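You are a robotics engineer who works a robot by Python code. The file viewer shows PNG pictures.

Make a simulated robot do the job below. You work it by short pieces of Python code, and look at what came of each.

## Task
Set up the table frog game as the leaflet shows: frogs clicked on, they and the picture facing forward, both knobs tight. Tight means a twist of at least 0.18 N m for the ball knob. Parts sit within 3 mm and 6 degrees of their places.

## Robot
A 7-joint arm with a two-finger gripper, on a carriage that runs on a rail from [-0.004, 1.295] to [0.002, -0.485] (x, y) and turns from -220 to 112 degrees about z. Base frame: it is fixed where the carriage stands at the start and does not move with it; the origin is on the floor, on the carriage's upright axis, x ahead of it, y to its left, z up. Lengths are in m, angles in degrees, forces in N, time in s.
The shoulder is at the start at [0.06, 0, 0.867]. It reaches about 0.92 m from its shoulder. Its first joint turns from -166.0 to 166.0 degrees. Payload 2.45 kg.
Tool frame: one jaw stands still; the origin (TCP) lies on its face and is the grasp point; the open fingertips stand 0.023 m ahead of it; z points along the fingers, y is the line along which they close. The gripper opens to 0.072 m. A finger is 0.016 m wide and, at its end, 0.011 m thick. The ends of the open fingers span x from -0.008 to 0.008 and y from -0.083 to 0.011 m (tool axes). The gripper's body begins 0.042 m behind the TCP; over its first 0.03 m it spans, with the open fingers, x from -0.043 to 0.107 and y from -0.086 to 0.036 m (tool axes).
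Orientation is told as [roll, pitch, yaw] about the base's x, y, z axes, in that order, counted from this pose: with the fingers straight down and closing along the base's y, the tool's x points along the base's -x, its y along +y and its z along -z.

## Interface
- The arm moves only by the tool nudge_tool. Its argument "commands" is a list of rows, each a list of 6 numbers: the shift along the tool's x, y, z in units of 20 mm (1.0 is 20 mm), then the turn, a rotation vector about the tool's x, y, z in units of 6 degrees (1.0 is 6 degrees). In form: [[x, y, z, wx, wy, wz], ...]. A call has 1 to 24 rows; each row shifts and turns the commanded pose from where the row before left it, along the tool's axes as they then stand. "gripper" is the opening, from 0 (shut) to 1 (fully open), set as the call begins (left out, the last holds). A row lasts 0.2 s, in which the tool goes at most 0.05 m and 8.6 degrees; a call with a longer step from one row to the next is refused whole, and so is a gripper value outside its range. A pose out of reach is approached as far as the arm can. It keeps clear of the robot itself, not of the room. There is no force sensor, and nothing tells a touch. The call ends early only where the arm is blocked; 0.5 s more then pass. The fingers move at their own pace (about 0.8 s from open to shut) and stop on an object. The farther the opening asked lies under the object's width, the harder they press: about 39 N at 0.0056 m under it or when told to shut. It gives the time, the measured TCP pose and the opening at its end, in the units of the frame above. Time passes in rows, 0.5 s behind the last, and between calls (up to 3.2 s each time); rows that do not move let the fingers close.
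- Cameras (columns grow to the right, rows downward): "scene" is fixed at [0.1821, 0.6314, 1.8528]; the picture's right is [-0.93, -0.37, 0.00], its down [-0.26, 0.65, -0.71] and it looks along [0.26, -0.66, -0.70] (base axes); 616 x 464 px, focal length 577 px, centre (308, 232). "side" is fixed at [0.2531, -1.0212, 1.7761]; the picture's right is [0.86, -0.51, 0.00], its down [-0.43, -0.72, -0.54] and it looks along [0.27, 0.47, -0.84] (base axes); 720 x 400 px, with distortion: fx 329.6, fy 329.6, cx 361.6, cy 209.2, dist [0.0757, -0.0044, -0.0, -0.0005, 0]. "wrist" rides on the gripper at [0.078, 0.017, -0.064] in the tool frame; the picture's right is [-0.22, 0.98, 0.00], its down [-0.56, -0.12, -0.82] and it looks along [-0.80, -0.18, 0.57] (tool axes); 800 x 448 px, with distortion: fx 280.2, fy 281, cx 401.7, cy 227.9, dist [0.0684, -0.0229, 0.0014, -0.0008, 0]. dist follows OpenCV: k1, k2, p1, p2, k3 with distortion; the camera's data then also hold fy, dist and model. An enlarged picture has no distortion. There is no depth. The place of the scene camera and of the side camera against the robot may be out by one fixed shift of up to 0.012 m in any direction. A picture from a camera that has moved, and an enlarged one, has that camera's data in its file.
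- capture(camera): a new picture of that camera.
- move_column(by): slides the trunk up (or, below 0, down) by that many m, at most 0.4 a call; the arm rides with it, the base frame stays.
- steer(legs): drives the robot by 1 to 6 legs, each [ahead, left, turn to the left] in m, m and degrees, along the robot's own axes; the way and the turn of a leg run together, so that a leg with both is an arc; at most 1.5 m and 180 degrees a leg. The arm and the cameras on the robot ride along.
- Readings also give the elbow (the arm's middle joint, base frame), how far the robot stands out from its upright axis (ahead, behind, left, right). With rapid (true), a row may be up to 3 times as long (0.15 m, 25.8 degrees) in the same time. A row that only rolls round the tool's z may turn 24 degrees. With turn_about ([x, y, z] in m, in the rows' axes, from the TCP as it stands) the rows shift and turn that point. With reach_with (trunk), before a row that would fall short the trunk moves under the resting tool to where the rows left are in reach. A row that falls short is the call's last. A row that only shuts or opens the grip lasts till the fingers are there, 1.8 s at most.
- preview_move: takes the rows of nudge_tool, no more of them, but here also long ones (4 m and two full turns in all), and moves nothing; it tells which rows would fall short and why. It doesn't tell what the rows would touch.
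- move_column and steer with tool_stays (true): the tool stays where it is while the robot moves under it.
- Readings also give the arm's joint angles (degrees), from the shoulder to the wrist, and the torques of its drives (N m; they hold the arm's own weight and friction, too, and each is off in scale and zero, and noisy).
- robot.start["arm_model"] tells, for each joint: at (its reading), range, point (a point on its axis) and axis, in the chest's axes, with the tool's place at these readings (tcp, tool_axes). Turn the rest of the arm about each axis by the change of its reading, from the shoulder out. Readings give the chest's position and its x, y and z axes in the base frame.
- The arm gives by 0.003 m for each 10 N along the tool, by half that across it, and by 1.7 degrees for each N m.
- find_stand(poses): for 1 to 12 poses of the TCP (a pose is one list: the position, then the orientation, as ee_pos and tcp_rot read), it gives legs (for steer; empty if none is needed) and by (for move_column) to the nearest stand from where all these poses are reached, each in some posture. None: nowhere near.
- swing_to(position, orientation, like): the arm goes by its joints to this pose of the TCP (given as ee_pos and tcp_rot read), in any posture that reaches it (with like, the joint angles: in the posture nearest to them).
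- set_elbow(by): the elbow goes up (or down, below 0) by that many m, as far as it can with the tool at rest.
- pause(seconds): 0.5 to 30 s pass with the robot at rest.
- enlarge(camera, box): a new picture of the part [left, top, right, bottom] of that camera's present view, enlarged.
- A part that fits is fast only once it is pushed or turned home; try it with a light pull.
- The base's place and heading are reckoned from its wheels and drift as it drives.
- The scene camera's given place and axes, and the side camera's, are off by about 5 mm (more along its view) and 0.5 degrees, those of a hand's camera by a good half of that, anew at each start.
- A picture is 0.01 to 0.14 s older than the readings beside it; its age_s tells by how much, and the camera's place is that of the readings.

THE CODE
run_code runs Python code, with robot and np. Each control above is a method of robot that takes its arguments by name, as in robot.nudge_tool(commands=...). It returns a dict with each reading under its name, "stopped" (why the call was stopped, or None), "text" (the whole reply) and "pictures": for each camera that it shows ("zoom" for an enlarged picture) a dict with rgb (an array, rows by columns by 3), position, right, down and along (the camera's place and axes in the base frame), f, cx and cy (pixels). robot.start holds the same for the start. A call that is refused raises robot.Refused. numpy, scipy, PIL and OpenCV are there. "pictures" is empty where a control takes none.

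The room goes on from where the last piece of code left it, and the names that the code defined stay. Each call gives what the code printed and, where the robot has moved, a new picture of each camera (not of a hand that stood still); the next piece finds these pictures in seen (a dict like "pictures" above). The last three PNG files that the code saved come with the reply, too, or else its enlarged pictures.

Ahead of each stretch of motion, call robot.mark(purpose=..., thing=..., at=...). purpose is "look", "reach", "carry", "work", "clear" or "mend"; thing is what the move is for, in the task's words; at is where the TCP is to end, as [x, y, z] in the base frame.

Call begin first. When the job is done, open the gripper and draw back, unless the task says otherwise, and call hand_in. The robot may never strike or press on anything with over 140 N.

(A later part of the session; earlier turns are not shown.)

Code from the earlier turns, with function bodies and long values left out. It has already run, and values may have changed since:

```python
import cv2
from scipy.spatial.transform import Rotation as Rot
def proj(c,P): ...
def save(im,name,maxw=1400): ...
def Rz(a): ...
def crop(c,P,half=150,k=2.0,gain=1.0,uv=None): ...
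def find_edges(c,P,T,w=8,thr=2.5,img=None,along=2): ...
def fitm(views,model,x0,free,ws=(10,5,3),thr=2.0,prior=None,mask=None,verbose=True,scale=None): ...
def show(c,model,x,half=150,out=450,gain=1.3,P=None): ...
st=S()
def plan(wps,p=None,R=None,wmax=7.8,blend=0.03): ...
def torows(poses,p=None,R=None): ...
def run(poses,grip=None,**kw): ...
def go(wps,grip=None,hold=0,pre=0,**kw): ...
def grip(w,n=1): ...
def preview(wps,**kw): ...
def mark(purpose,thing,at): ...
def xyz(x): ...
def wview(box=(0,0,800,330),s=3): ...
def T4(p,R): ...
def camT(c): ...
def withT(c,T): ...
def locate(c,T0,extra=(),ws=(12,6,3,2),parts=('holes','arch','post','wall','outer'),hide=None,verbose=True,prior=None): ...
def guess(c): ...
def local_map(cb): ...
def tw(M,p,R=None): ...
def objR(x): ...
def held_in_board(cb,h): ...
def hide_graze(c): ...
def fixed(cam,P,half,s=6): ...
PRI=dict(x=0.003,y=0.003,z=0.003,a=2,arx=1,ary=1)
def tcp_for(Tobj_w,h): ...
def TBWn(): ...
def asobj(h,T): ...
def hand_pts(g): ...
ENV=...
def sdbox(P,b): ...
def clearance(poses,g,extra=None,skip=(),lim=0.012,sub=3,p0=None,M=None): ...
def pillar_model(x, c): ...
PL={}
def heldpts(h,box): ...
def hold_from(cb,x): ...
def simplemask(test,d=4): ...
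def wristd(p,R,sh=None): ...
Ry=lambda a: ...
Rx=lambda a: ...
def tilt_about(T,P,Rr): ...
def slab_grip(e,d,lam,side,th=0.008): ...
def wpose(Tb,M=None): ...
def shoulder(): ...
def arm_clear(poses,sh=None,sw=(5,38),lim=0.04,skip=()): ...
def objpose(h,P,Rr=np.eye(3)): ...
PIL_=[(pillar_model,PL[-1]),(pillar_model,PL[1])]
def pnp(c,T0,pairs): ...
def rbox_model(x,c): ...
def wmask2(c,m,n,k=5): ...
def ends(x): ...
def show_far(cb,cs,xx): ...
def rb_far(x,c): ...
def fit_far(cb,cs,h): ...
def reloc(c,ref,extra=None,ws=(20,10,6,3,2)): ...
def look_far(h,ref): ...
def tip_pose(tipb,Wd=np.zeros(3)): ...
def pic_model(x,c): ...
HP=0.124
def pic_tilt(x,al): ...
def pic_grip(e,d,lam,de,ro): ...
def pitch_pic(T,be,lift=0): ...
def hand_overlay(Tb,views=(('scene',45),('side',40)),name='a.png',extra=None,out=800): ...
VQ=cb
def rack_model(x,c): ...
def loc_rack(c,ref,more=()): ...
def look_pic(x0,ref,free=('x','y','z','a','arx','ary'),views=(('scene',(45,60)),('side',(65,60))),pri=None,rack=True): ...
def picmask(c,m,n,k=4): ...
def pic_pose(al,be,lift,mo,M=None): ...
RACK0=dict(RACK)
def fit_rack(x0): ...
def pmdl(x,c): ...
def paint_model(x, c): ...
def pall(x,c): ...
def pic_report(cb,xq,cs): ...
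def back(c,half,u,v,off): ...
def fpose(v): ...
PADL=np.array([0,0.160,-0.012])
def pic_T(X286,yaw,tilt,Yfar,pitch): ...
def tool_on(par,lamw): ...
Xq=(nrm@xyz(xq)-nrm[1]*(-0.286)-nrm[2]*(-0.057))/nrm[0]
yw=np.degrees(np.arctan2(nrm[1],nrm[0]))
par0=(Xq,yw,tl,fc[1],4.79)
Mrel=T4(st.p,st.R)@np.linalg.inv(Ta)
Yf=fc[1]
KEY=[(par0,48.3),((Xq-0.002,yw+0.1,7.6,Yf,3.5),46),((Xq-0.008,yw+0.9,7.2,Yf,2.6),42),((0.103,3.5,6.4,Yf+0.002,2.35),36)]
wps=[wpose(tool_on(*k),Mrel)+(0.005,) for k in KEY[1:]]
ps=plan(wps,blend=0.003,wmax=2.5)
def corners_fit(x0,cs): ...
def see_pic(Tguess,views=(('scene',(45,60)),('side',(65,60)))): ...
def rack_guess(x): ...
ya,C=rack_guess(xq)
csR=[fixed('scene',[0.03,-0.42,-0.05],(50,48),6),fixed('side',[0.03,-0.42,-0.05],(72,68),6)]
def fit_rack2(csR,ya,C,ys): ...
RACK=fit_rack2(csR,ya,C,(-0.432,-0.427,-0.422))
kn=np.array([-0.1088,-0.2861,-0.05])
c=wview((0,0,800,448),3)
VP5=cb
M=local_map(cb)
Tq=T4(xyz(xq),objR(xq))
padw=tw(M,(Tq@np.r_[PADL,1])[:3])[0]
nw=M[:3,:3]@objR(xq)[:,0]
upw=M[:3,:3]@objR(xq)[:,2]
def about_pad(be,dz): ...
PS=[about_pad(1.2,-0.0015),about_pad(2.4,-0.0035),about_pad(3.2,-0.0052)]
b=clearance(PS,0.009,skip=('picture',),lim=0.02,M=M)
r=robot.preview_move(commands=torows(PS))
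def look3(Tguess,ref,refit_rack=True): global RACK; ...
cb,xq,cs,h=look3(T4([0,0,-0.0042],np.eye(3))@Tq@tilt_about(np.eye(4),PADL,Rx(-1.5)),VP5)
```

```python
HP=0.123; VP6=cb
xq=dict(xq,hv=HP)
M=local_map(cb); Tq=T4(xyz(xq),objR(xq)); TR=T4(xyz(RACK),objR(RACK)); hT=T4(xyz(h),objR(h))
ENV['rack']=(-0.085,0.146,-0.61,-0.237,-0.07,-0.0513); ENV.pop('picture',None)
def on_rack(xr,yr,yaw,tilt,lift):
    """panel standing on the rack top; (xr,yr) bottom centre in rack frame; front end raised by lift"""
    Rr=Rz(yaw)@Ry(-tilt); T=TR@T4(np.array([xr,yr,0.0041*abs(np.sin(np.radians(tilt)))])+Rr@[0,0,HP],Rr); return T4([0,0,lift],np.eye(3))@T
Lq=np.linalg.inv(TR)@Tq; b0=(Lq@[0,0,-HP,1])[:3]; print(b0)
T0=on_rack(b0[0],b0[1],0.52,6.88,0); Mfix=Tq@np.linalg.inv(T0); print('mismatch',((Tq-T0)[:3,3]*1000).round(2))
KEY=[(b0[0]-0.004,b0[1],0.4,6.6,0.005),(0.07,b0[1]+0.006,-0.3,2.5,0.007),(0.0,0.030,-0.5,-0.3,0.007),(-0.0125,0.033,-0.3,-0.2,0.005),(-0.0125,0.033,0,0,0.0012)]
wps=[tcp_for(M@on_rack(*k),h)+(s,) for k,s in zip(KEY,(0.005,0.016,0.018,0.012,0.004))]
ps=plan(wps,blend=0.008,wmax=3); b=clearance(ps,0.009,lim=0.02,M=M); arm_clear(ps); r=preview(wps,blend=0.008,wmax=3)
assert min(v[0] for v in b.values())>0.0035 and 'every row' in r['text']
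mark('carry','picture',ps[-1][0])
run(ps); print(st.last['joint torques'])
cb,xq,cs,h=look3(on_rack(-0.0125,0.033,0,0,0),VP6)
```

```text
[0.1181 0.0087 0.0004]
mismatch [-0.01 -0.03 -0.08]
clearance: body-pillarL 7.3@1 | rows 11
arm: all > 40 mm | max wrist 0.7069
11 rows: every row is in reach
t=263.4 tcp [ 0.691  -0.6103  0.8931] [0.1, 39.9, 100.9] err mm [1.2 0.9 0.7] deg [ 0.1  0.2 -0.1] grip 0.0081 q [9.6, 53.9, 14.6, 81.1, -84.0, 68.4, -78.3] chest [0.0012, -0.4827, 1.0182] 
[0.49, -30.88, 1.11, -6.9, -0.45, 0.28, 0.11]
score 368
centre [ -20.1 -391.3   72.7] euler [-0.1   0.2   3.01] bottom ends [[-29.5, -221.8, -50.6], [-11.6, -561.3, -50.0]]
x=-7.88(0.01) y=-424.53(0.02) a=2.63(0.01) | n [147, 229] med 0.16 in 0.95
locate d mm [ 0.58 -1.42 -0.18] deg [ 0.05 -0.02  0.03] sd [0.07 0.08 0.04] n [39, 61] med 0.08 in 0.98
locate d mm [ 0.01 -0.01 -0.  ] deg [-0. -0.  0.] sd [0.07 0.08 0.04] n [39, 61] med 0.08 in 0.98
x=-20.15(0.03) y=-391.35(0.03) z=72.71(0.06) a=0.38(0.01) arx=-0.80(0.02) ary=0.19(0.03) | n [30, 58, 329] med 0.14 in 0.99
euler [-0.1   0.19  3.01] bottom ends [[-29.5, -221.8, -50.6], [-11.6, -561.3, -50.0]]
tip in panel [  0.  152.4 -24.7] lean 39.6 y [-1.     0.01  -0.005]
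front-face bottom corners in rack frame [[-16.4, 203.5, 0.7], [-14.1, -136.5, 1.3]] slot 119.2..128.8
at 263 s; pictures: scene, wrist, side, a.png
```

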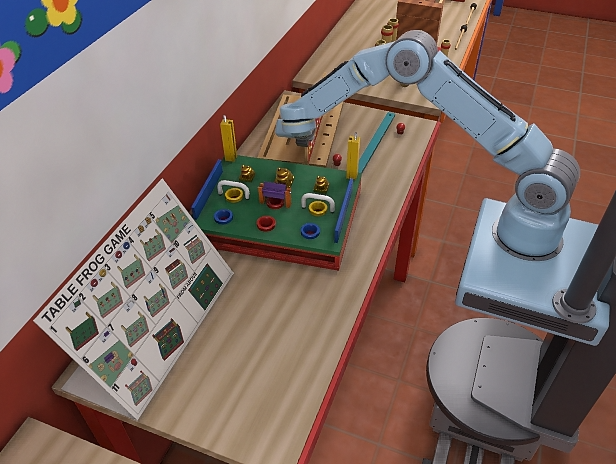

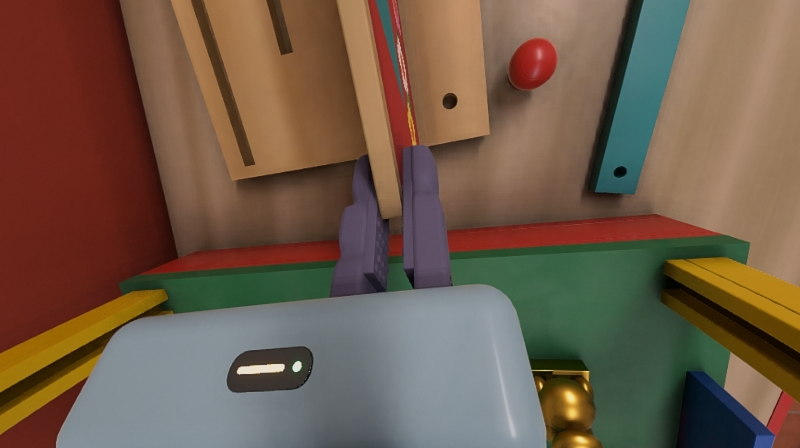

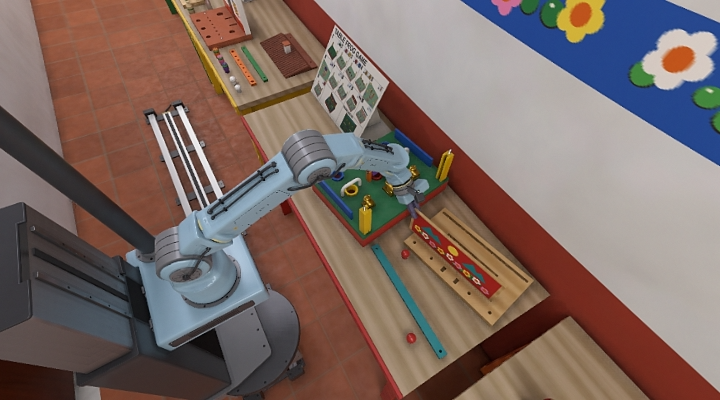

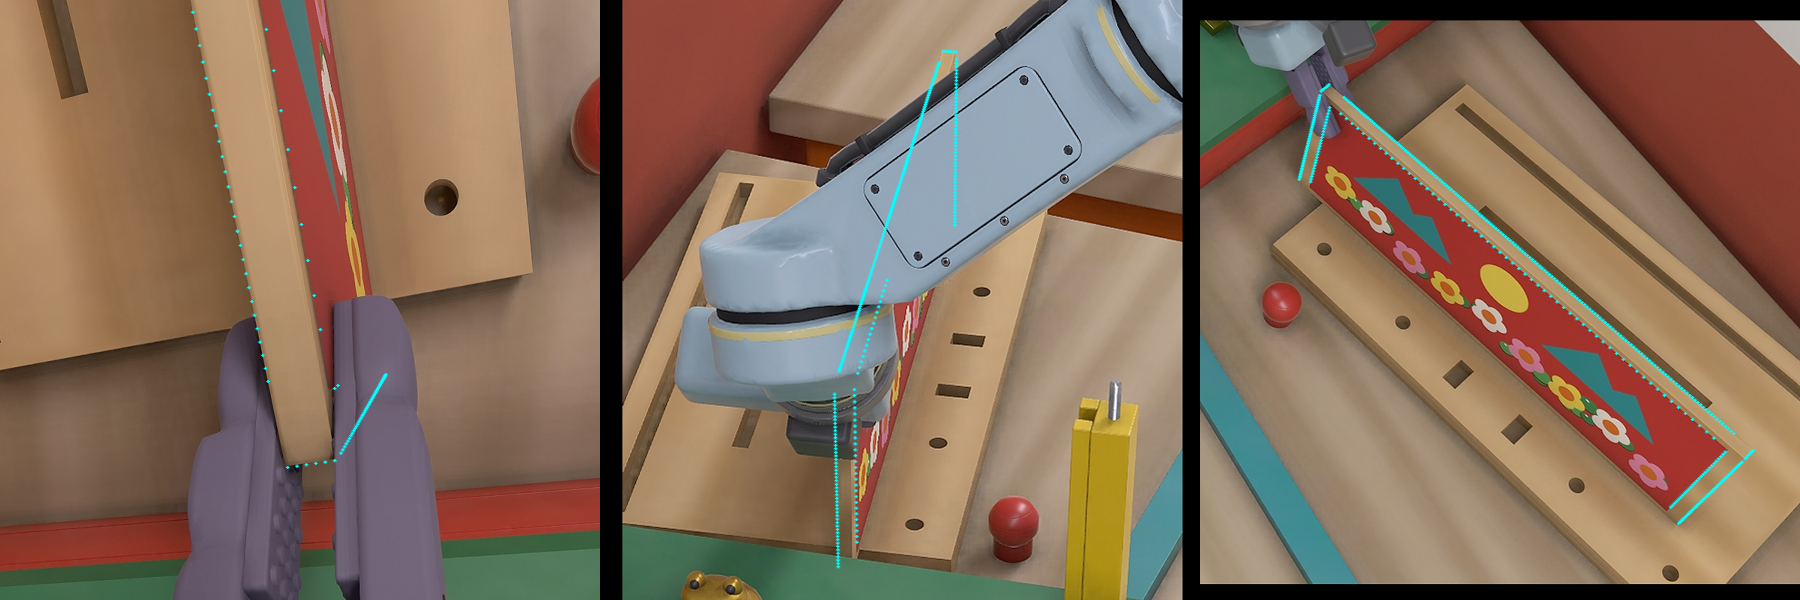

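```python
VP7=cb; M=local_map(cb); Tq=T4(xyz(xq),Rz(3.01))
off=T4([-0.004,0,0],np.eye(3))
KEY=[(0.150,0.024,38),(0.115,0.022,26),(0.04,0.027,10),(-0.001,0.032,4)]
wps=[wpose(Tq@off@slab_grip(*k,90,0.0082),M)+(s,) for k,s in zip(KEY,(0.004,0.02,0.03,0.02))]
GP=slab_grip(*KEY[-1],90,0.0082); gfin=wpose(Tq@T4([-0.0003,0,0],np.eye(3))@GP,M)
wps.append(gfin+(0.004,))
ps=plan(wps,blend=0.002); b=clearance(ps,0.016,lim=0.02,M=M); arm_clear(ps); r=preview(wps,blend=0.002)
Hh=hand_pts(0.016); Ti=np.linalg.inv(M@Tq)
for p,R in ps:
    A=Ti@T4(p,R); print({k:round(float(sdbox(Hh[k]@A[:3,:3].T+A[:3,3],(-.0041,.0041,-.17,.17,-HP,0)).min())*1000,1) for k in ('fix','mov','body','box')})
assert 'every row' in r['text']
mark('reach','picture',gfin[0])
grip(0.016); run(ps)
xq2,cs=see_pic(Tq)
```

```text
clearance: all > 20 mm | rows 10
arm: all > 40 mm | max wrist 0.7177
10 rows: every row is in reach
{'fix': 1.4, 'mov': 6.2, 'body': 34.2, 'box': 45.4}
{'fix': 4.0, 'mov': 3.8, 'body': 31.6, 'box': 40.5}
{'fix': 4.0, 'mov': 3.8, 'body': 24.3, 'box': 30.1}
{'fix': 4.0, 'mov': 3.8, 'body': 27.9, 'box': 25.1}
{'fix': 4.0, 'mov': 3.8, 'body': 30.4, 'box': 29.0}
{'fix': 4.0, 'mov': 3.8, 'body': 32.5, 'box': 33.5}
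{'fix': 4.0, 'mov': 3.8, 'body': 32.9, 'box': 35.6}
{'fix': 4.0, 'mov': 3.8, 'body': 32.0, 'box': 35.8}
{'fix': 2.3, 'mov': 5.5, 'body': 31.4, 'box': 35.8}
{'fix': 0.3, 'mov': 7.5, 'body': 31.4, 'box': 35.8}
t=264.0 tcp [ 0.6905 -0.609   0.8929] [0.1, 39.9, 100.9] err mm [0.7 2.2 0.5] deg [ 0.1  0.2 -0.1] grip 0.0155 q [9.6, 54.0, 14.6, 81.2, -84.0, 68.3, -78.1] chest [0.0013, -0.4827, 1.0182] 
t=266.4 tcp [ 0.7213 -0.7741  0.8899] [0.2, 3.9, 101.5] err mm [-0.7  0.5 -0.8] deg [ 0.  -0.1 -0.2] grip 0.0155 q [30.9, 71.1, 29.3, 37.3, -58.4, 88.7, -139.8] chest [0.0013, -0.4827, 1.0183] 
score 330
centre [ -19.8 -391.3   71.5] euler [0.03 0.38 3.13] bottom ends [[-29.9, -221.6, -51.4], [-11.3, -561.1, -51.5]]
at 266 s; pictures: scene, wrist, side, a.png
```

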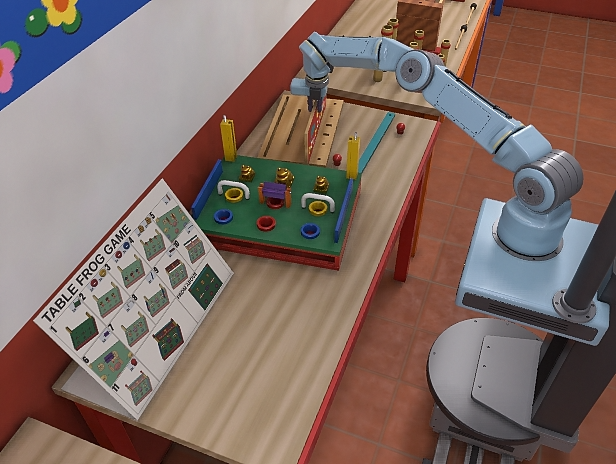

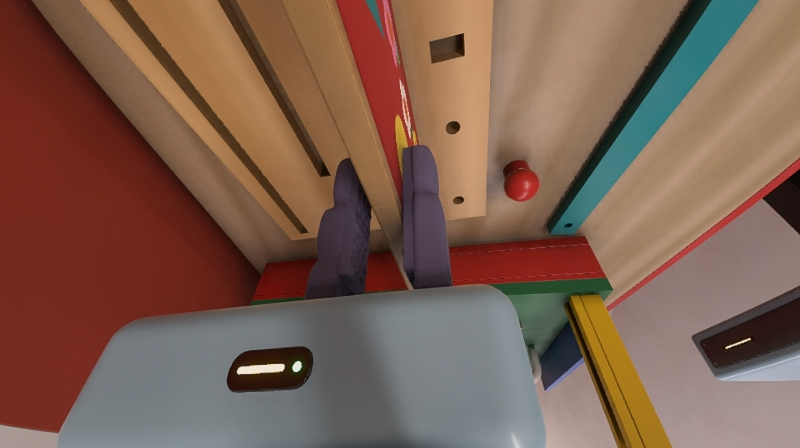

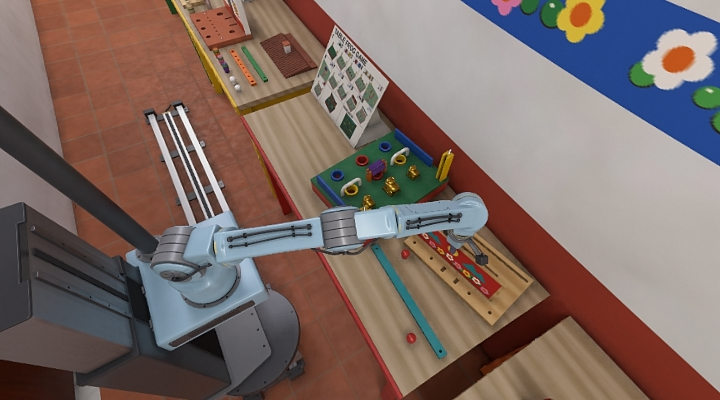

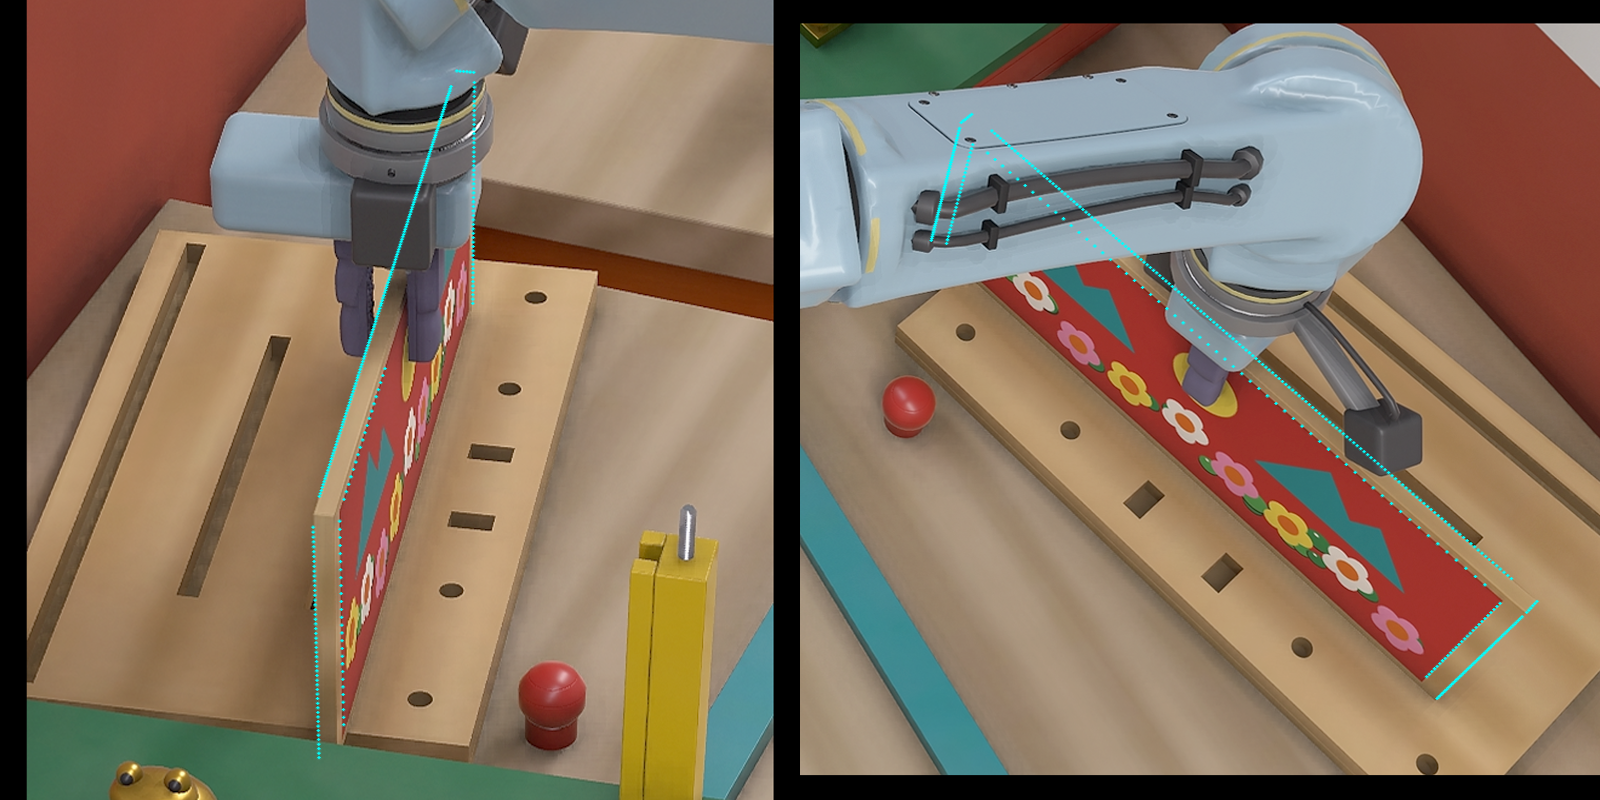

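```python
grip(0.0)
c=wview((0,0,800,448),3); cb=reloc(c,VP7,extra=[(rack_model,RACK),PIL_[0]]); cb=locate(c,camT(cb),[(rack_model,RACK),PIL_[0]],ws=(6,4,2),hide=hide_graze(cb)); VP8=cb
h=asobj(xq2,np.linalg.inv(GP)); T=held_in_board(cb,h); print('by hand',(T[:3,3]*1000).round(1),Rot.from_matrix(T[:3,:3]).as_euler('xyz',degrees=True).round(2))
picpts=lambda h:heldpts(h,(-.0041,.0041,-.17,.17,-HP,0))
a=[objpose(h,P,Rz(y)) for P,y in (([-0.035,-0.368,0.135],-12),([-0.028,-0.32,0.215],-62),([-0.006,-0.235,0.283],-90),([0,-0.158,0.283],-90),([0,-0.155,HP+0.136],-90))]
wps=[(st.p+[0,0,0.014],None,0.008,0.002)]+a[:3]+[a[3]+(0.035,0.012),a[4]+(0.015,)]
ps=plan(wps,blend=0.035); b=clearance(ps,0.009,picpts(h),lim=0.025); arm_clear(ps); r=preview(wps,blend=0.035); save(np.zeros((8,8,3),np.uint8),'z.png')
```

```text
t=267.2 tcp [ 0.7226 -0.7736  0.8899] [0.1, 4.0, 101.5] err mm [ 0.6  1.  -0.8] deg [ 0.1 -0.  -0.2] grip 0.0080 q [30.8, 71.2, 29.3, 37.0, -58.4, 88.7, -139.9] chest [0.0013, -0.4826, 1.0182] 
locate d mm [-2.78 -0.44 -0.8 ] deg [0.13 0.2  0.15] sd [0.06 0.05 0.05] n [24, 139, 134] med 0.23 in 0.88
locate d mm [-0.  0.  0.] deg [0. 0. 0.] sd [0.06 0.05 0.05] n [24, 139, 134] med 0.23 in 0.88
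by hand [ -19.2 -392.6   70.7] [0.13 0.21 3.16]
clearance: held-rack 0.3@1, held-studR 6.0@18, held-studL 6.0@18, held-pillarR 11.0@19, held-pillarL 11.0@19, held-table 19.0@1 | rows 19
arm: all > 40 mm | max wrist 0.7285
19 rows: every row is in reach
at 267 s; pictures: scene, wrist, side, z.png
```

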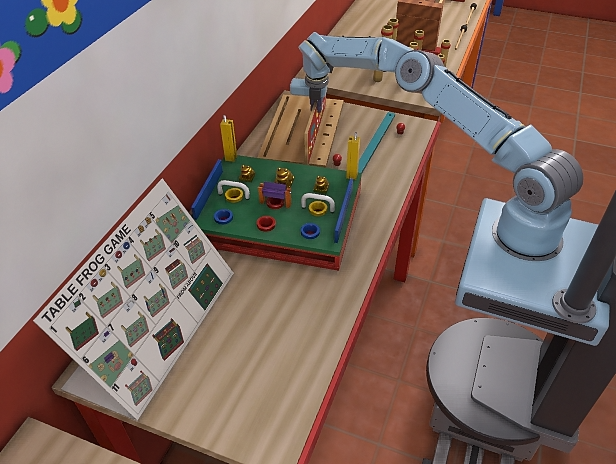

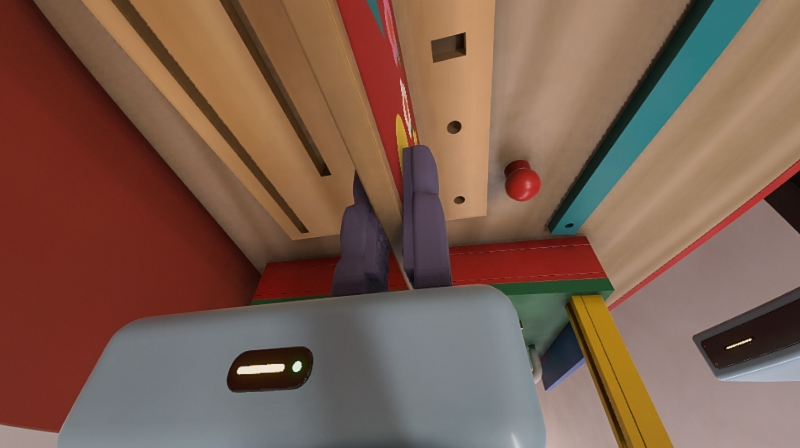

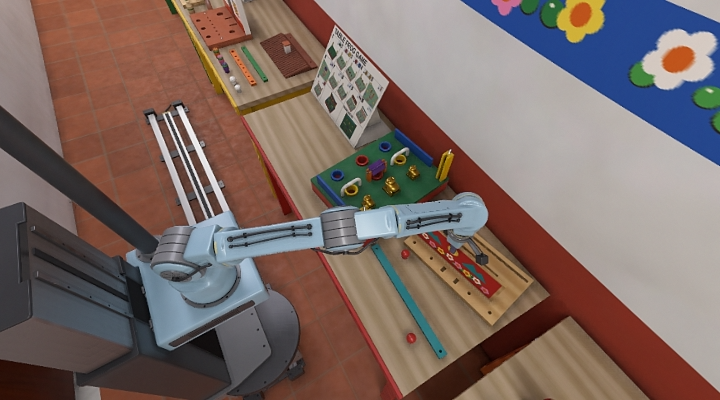

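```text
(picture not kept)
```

```python
h=hold_from(cb,dict(xq2))
a=[objpose(h,P,Rz(y)) for P,y in (([-0.035,-0.368,0.135],-12),([-0.028,-0.32,0.215],-62),([-0.006,-0.235,0.283],-90),([-0.001,-0.17,0.283],-90),([-0.001,-0.155,HP+0.151],-90))]
wps=[(st.p+[0,0,0.014],None,0.008,0.002)]+a[:3]+[a[3]+(0.035,0.012),a[4]+(0.015,)]
mark('carry','picture',objpose(h,[0,-0.155,HP],Rz(-90))[0])
r=preview(wps,blend=0.035); assert 'every row' in r['text']
go(wps,blend=0.035); print(st.last['joint torques'])
c=wview((0,0,800,448),3); cb=withT(c,guess(c)); T=held_in_board(cb,h); print((T[:3,3]*1000).round(1),Rot.from_matrix(T[:3,:3]).as_euler('xyz',degrees=True).round(2))
xq,cs=see_pic(T,views=(('scene',(80,50)),('side',(70,60))))
```

```text
18 rows: every row is in reach
t=271.2 tcp [ 0.7122 -0.5304  1.0924] [-0.4, 3.8, 8.6] err mm [ 0.6  1.5 -0.6] deg [ 0.2 -0.1 -0.2] grip 0.0080 q [10.4, 51.6, 19.9, 41.2, -53.5, 113.5, -43.5] chest [0.0024, -0.4833, 1.0182] 
[0.07, -34.13, 1.4, -8.7, -0.3, 0.08, -0.04]
[  -0.4 -152.2  274.1] [  0.06  -0.16 -89.62]
score 791
centre [  -0.2 -152.   275.4] euler [  0.13  -0.2  -89.45] bottom ends [[170.1, -150.8, 152.8], [-169.9, -154.0, 152.0]]
at 271 s; pictures: scene, wrist, side, a.png
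```

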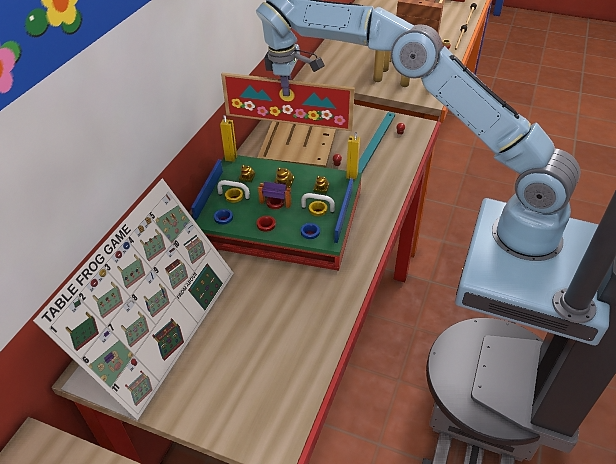

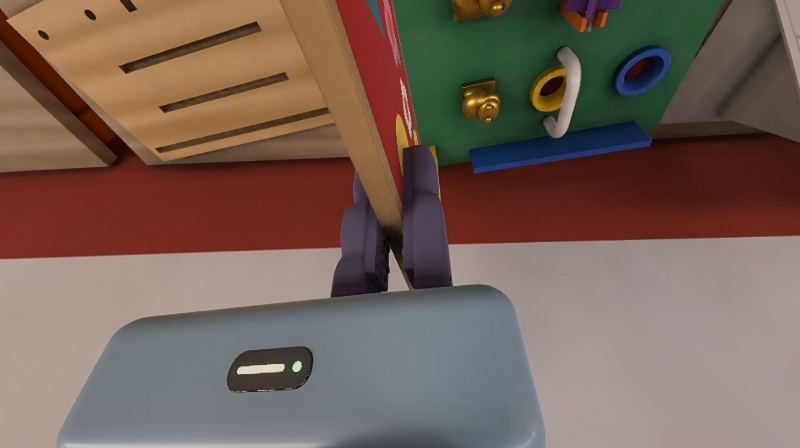

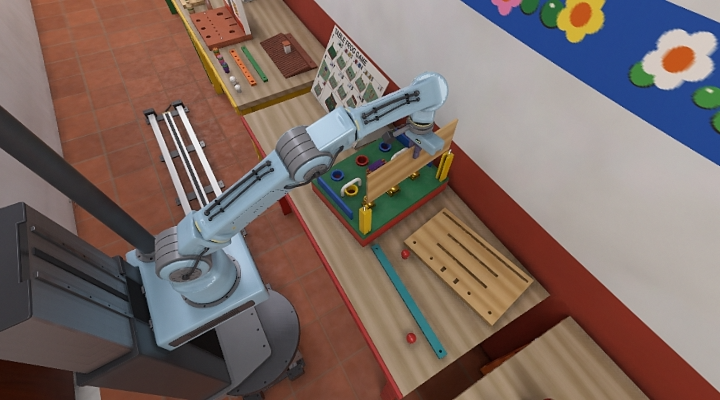

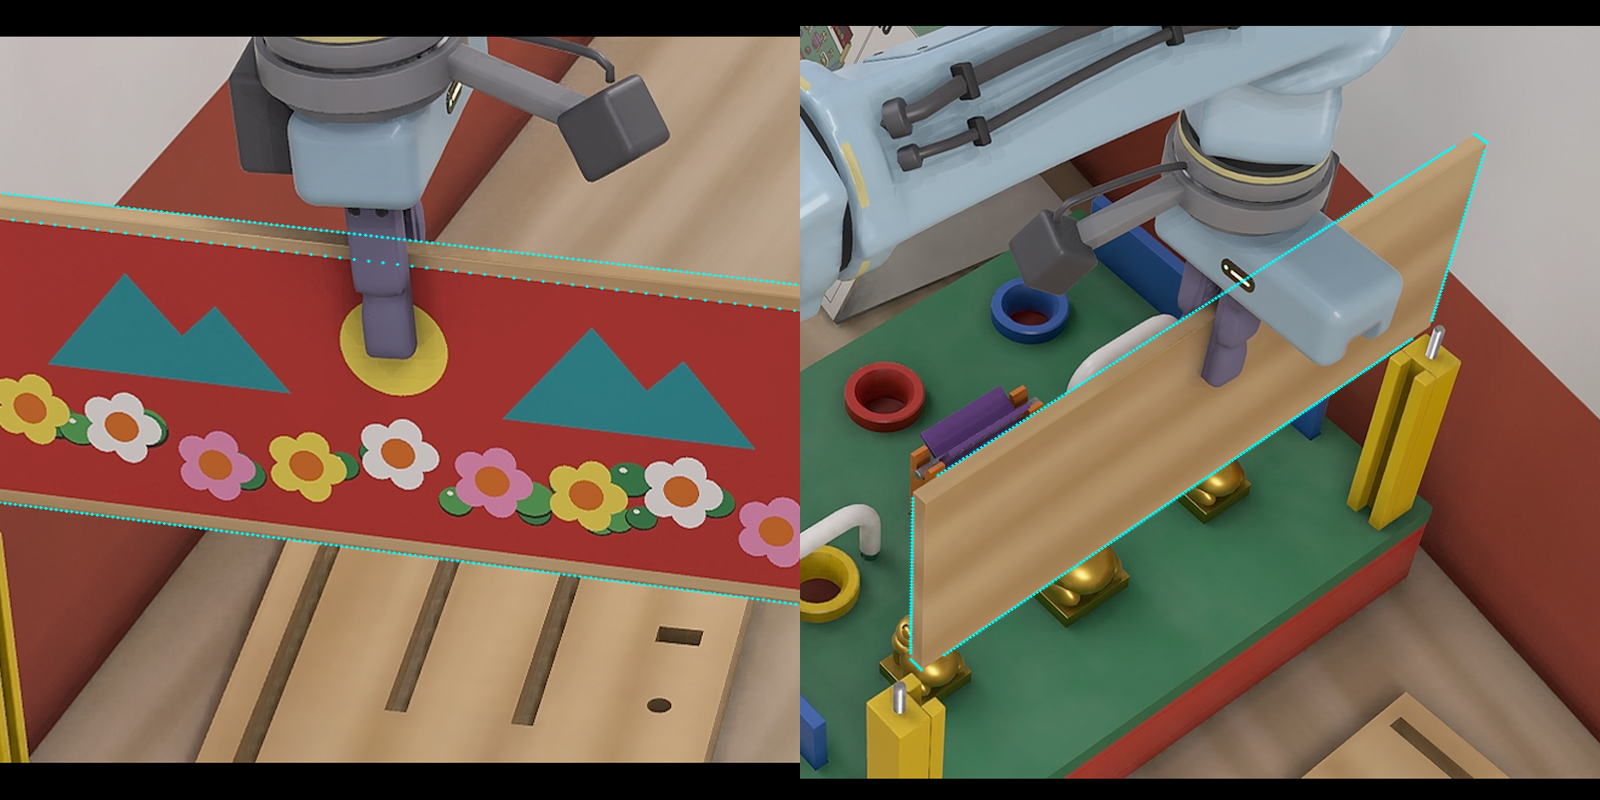

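```python
yellow=lambda p:(p[:,0]>1.05*p[:,1])&(p[:,1]>0.6*p[:,0])&(p[:,2]<0.38*p[:,1])
PLF={}
for s in (-1,1):
    vs=[fixed('scene',[s*0.175,-0.155,0.085],(18,32),6),fixed('side',[s*0.175,-0.155,0.085],(16,26),6)]
    def pm(x,c):
        P,T,V=pillar_model(dict(PL[s],xi=0.162,xg=0.171,xo=0.19,yc=-0.155,hw=0.013,gw=0.0048,H=0.125),c); return P+[x['x'],x['y'],x['z']],T,V
    PLF[s]=fitm(vs,pm,dict(x=0,y=0,z=0),['x','y','z'],ws=(4,3,2),mask=simplemask(yellow,4))
xq=fitm(cs,pmdl,xq,['x','y','z','a','arx','ary','hv','ly'],ws=(4,2.5),prior=dict(PRI,hv=0.002,ly=0.001),mask=picmask)
def pends(x): return ((np.array([[0,.17,-x['hv']],[0,-.17,-x['hv']]])@objR(x).T+xyz(x))*1000).round(2).tolist()
print(pends(xq))
def move_obj(x,Tdes):
    D=TBWn()@Tdes@np.linalg.inv(T4(xyz(x),objR(x)))@np.linalg.inv(TBWn()); T=D@T4(st.p,st.R); return T[:3,3],T[:3,:3]
save(np.zeros((8,8,3),np.uint8),'z.png')
```

```text
x=-0.22(0.04) y=0.20(0.09) z=0.83(0.15) | n [73, 76] med 0.44 in 0.98
x=-0.33(0.08) y=-0.25(0.10) z=-0.46(0.15) | n [80, 79] med 0.57 in 0.93
x=-0.11(0.02) y=-152.09(0.02) z=275.37(0.02) a=0.16(0.01) arx=0.07(0.01) ary=0.03(0.01) hv=122.93(0.02) ly=339.59(0.04) | n [348, 167] med 0.17 in 0.93
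[[170.15, -150.75, 152.81], [-169.83, -153.95, 152.07]]
at 271 s; pictures: z.png
```

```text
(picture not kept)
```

```python
Td=lambda z:T4([-0.0002,-0.155,HP+z],Rz(-90))
p1=move_obj(xq,Td(0.147)); p2=move_obj(xq,Td(0.128))
go([p1+(0.008,),p2+(0.010,)],blend=0.003)
def see_pic2(Tg):
    x0=asobj(xq,Tg); P=objR(x0)@[0,0,-0.07]+xyz(x0); cs=[fixed(v,P,hf,6) for v,hf in (('scene',(80,45)),('side',(62,55)))]
    def mdl(x,c):
        P,T,V=pic_model(x,c); hid=(np.abs(P[:,0])>0.150)&(P[:,2]<0.135)
        b=paint_model(x,c); L=(b[0]-xyz(x))@objR(x); vb=b[2]&(L[:,2]>-HP+0.012)&~((np.abs(b[0][:,0])>0.15)&(b[0][:,2]<0.135))
        return np.vstack([P,b[0]]),np.vstack([T,b[1]]),np.r_[V&~hid,vb]
    x=fitm(cs,mdl,dict(x0,hv=HP,ly=0.3398),['x','y','z','a','arx','ary'],ws=(10,6,4,2.5),prior=PRI,mask=picmask)
    print('euler',Rot.from_matrix(objR(x)).as_euler('xyz',degrees=True).round(2),pends(x))
    ims=[[crop(c_,[s*0.17,-0.155,0.128],70,3,1.3)['rgb'] for s in (1,-1)] for c_ in cs]
    save(np.hstack([i for r_ in ims for i in r_]),'a.png',1700); return x,cs
xq,cs=see_pic2(Td(0.128))
```

```text
t=272.3 tcp [ 0.7116 -0.5352  1.0681] [0.1, 4.0, 7.9] err mm [-0.3 -0.4 -0.6] deg [-0.1 -0.  -0.1] grip 0.0080 q [11.7, 51.6, 20.9, 45.7, -50.9, 107.6, -39.3] chest [0.0023, -0.4834, 1.0182] 
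x=-1.23(0.02) y=-156.45(0.01) z=251.17(0.01) a=-0.25(0.01) arx=0.02(0.01) ary=0.23(0.01) | n [463, 191] med 0.13 in 0.93
euler [  0.02   0.23 -90.25] [[168.81, -156.69, 128.24], [-171.18, -155.21, 128.11]]
at 272 s; pictures: scene, wrist, side, a.png
```

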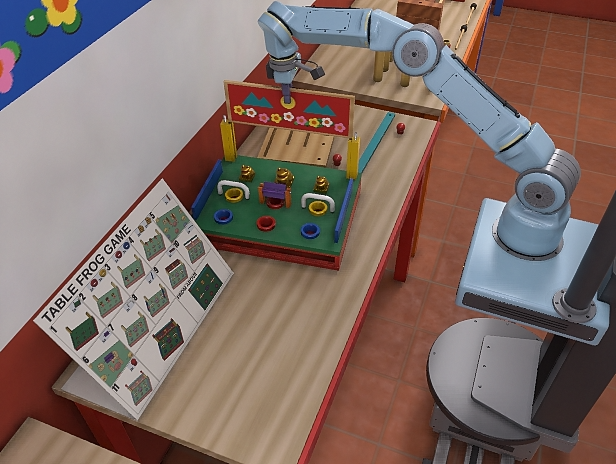

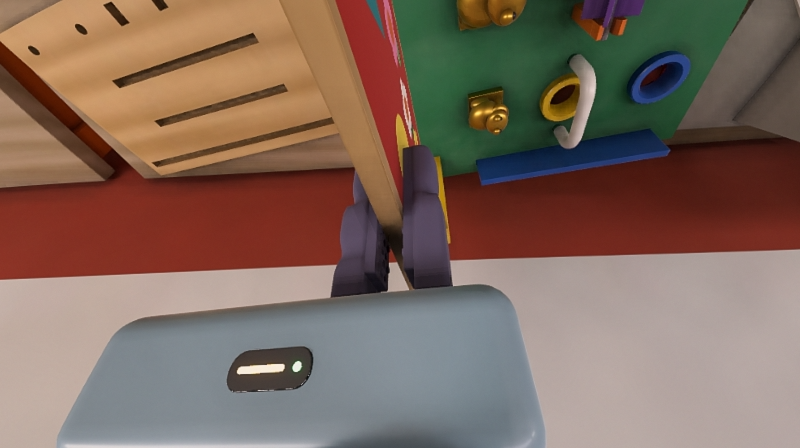

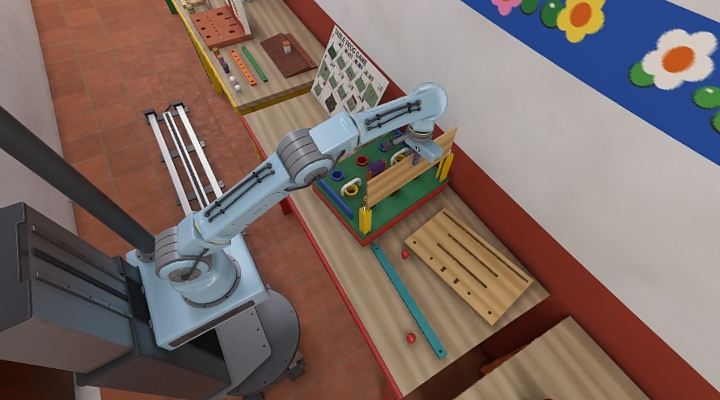

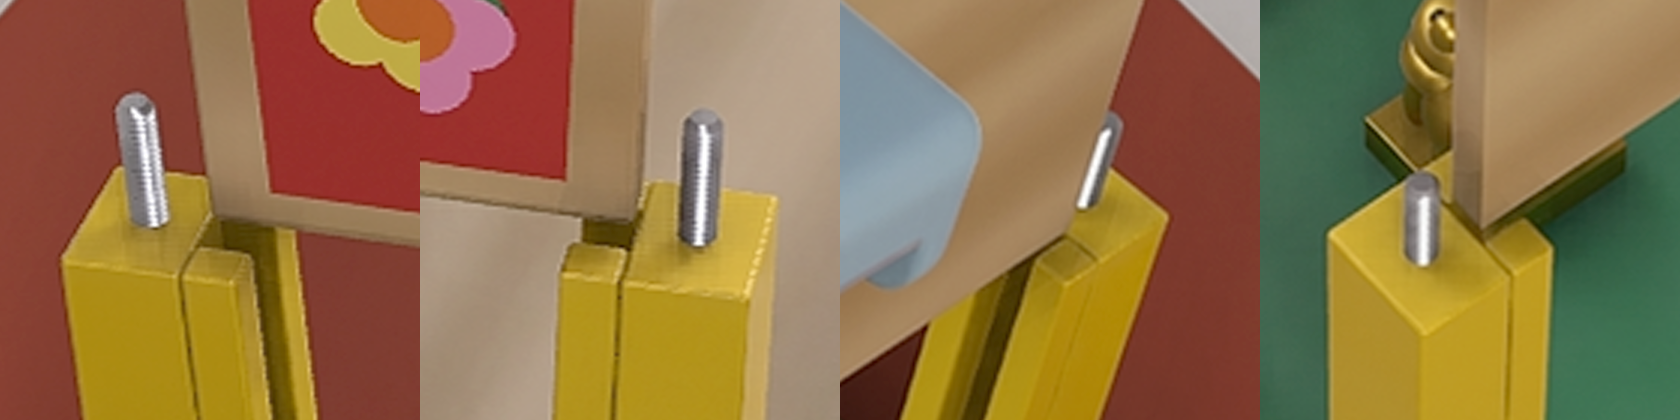

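```python
run([move_obj(xq,Td(0.1266))])
xq,cs=see_pic2(Td(0.1266))
```

```text
t=272.8 tcp [ 0.7116 -0.5337  1.066 ] [0.1, 4.0, 7.8] err mm [-1.1 -0.4 -1.1] deg [-0.4 -0.   0.3] grip 0.0080 q [11.6, 51.8, 20.8, 45.7, -50.9, 107.5, -39.1] chest [0.0024, -0.4834, 1.0181] 
x=-0.08(0.02) y=-155.04(0.02) z=249.28(0.01) a=-0.24(0.01) arx=-0.03(0.01) ary=0.24(0.01) | n [467, 190] med 0.13 in 0.93
euler [ -0.03   0.24 -90.24] [[169.85, -155.23, 126.18], [-170.14, -153.8, 126.37]]
at 273 s; pictures: scene, wrist, side, a.png
```

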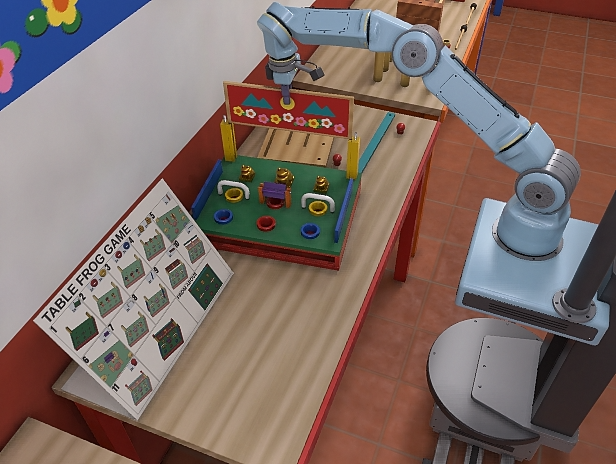

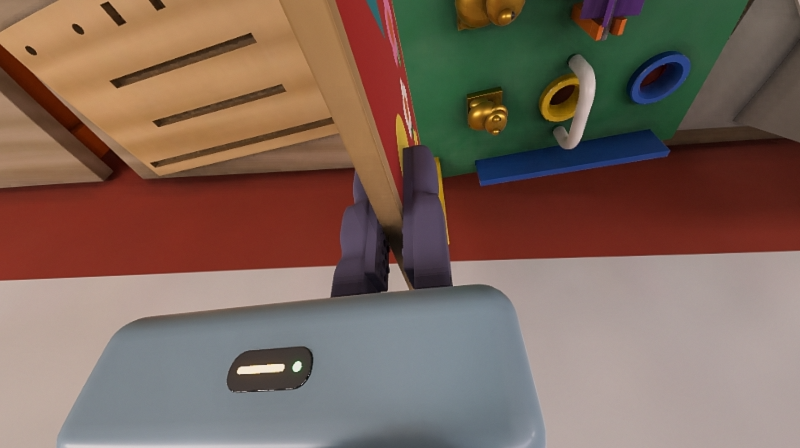

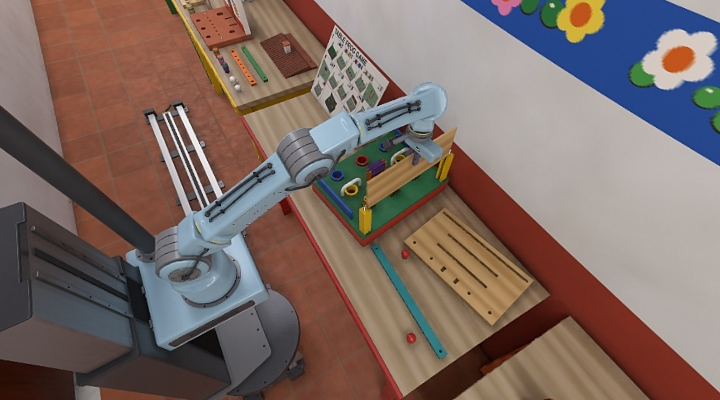

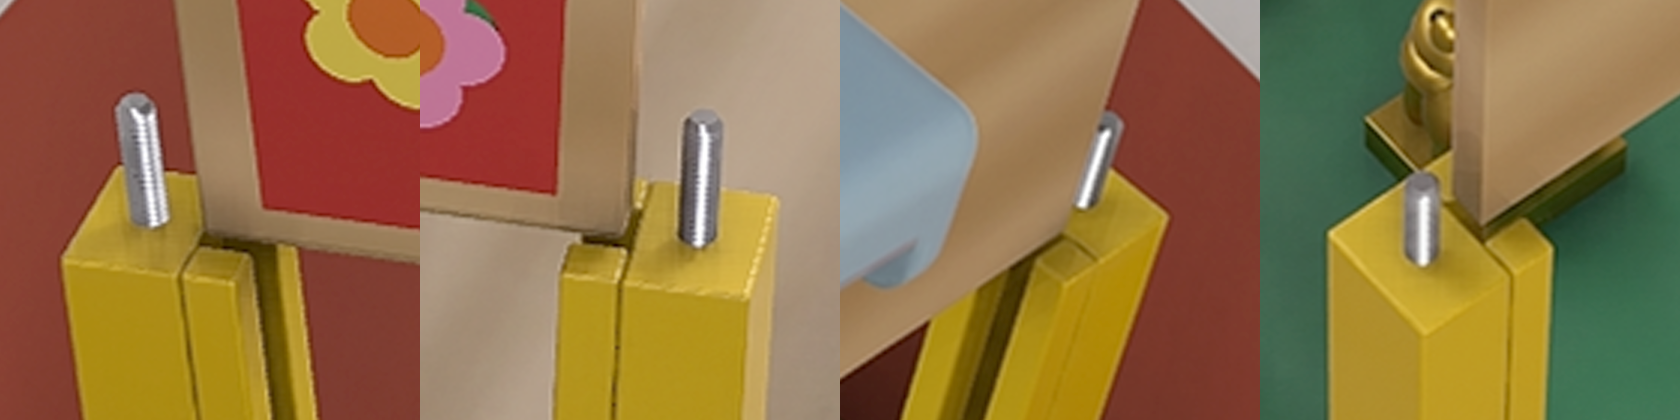

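```python
Tn=T4(xyz(xq),objR(xq))
D1=tilt_about(np.eye(4),[0.17,-0.155,0.126],Rz(0.2)); D1=T4([0,0.0001,0],np.eye(3))@D1
D2=tilt_about(np.eye(4),[-0.17,-0.155,0.126],Ry(0.7))@D1
print(pends(asobj(xq,D1@Tn)),pends(asobj(xq,D2@Tn)))
run([move_obj(xq,D1@Tn),move_obj(xq,D2@Tn)]); print(st.last['joint torques'])
xq,cs=see_pic2(D2@Tn)
```

```text
[[169.85, -155.13, 126.18], [-170.15, -154.89, 126.37]] [[169.83, -155.13, 122.03], [-170.14, -154.89, 126.37]]
t=273.7 tcp [ 0.7142 -0.5333  1.0649] [-0.3, 4.4, 8.2] err mm [ 0.1  0.2 -0.1] deg [ 0.  -0.3  0.1] grip 0.0080 q [11.1, 52.5, 20.3, 44.5, -51.6, 108.7, -40.1] chest [0.0024, -0.4834, 1.0182] 
[-0.53, -34.42, 1.63, -8.68, -0.31, 0.07, -0.01]
x=1.48(0.02) y=-155.52(0.02) z=247.80(0.01) a=0.12(0.01) arx=0.28(0.01) ary=-0.35(0.01) | n [463, 187] med 0.13 in 0.93
euler [ -0.45  -0.11 -89.92] [[170.51, -155.53, 123.47], [-169.48, -155.98, 126.13]]
at 274 s; pictures: scene, wrist, side, a.png
```

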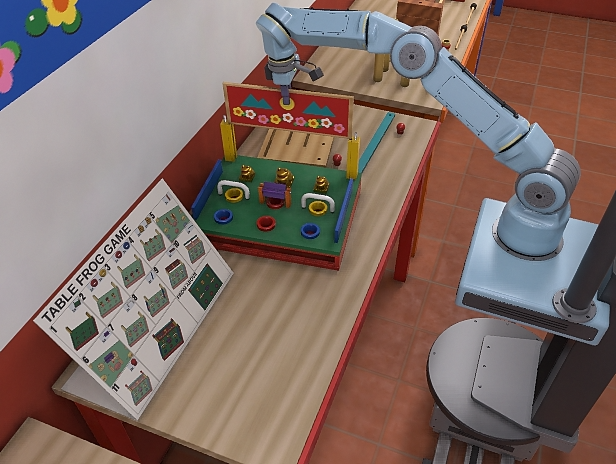

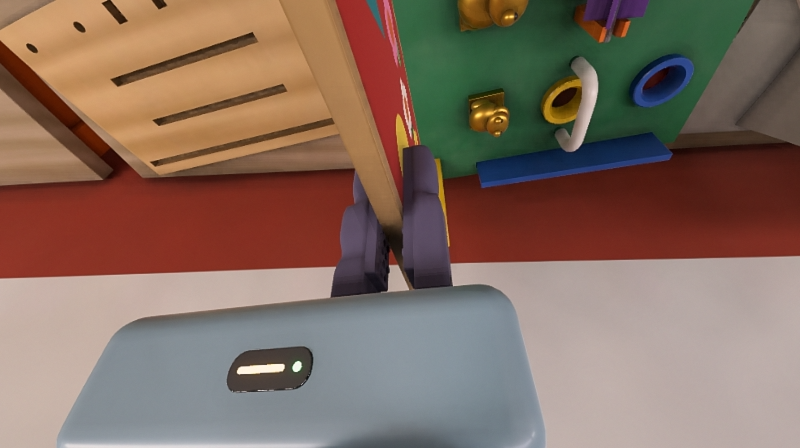

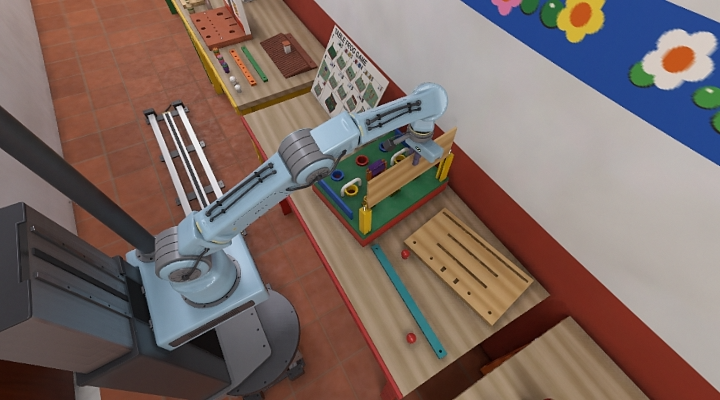

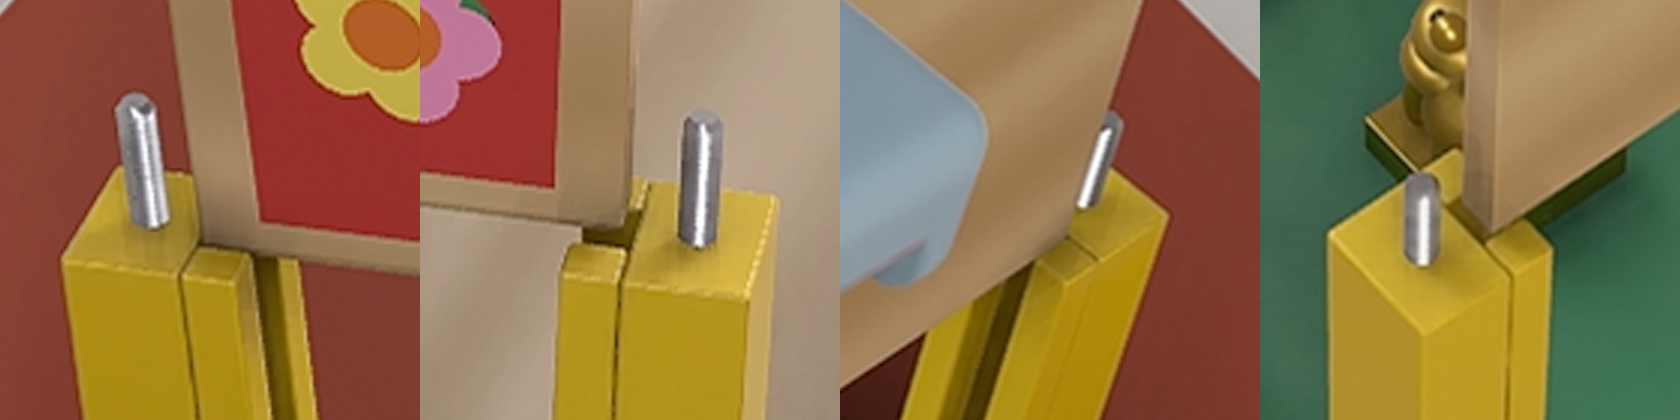

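```python
Tn=T4(xyz(xq),objR(xq)); tr=lambda *v:T4(np.array(v)/1000,np.eye(3))
run([move_obj(xq,tr(-0.4,0.8,-0.4)@Tn),move_obj(xq,tr(-0.4,0.9,-2.5)@Tn),move_obj(xq,tr(-0.4,0.9,-5)@Tn)]); print(st.last['joint torques'])
xq,cs=see_pic2(tr(-0.4,0.9,-5)@Tn)
```

```text
t=274.5 tcp [ 0.7139 -0.5322  1.0599] [-0.3, 4.4, 8.2] err mm [ 0.3  0.5 -0.1] deg [ 0.  -0.3  0.1] grip 0.0080 q [11.3, 52.4, 20.5, 45.6, -51.1, 107.3, -39.1] chest [0.0025, -0.4834, 1.0181] 
[-0.37, -35.24, 1.32, -8.85, -0.33, 0.11, -0.03]
x=1.59(0.02) y=-154.38(0.02) z=242.52(0.01) a=-0.01(0.01) arx=-0.02(0.01) ary=-0.02(0.01) | n [467, 171] med 0.13 in 0.91
euler [ -0.47  -0.13 -89.93] [[170.57, -154.46, 118.13], [-169.42, -154.85, 120.92]]
at 275 s; pictures: scene, wrist, side, a.png
```

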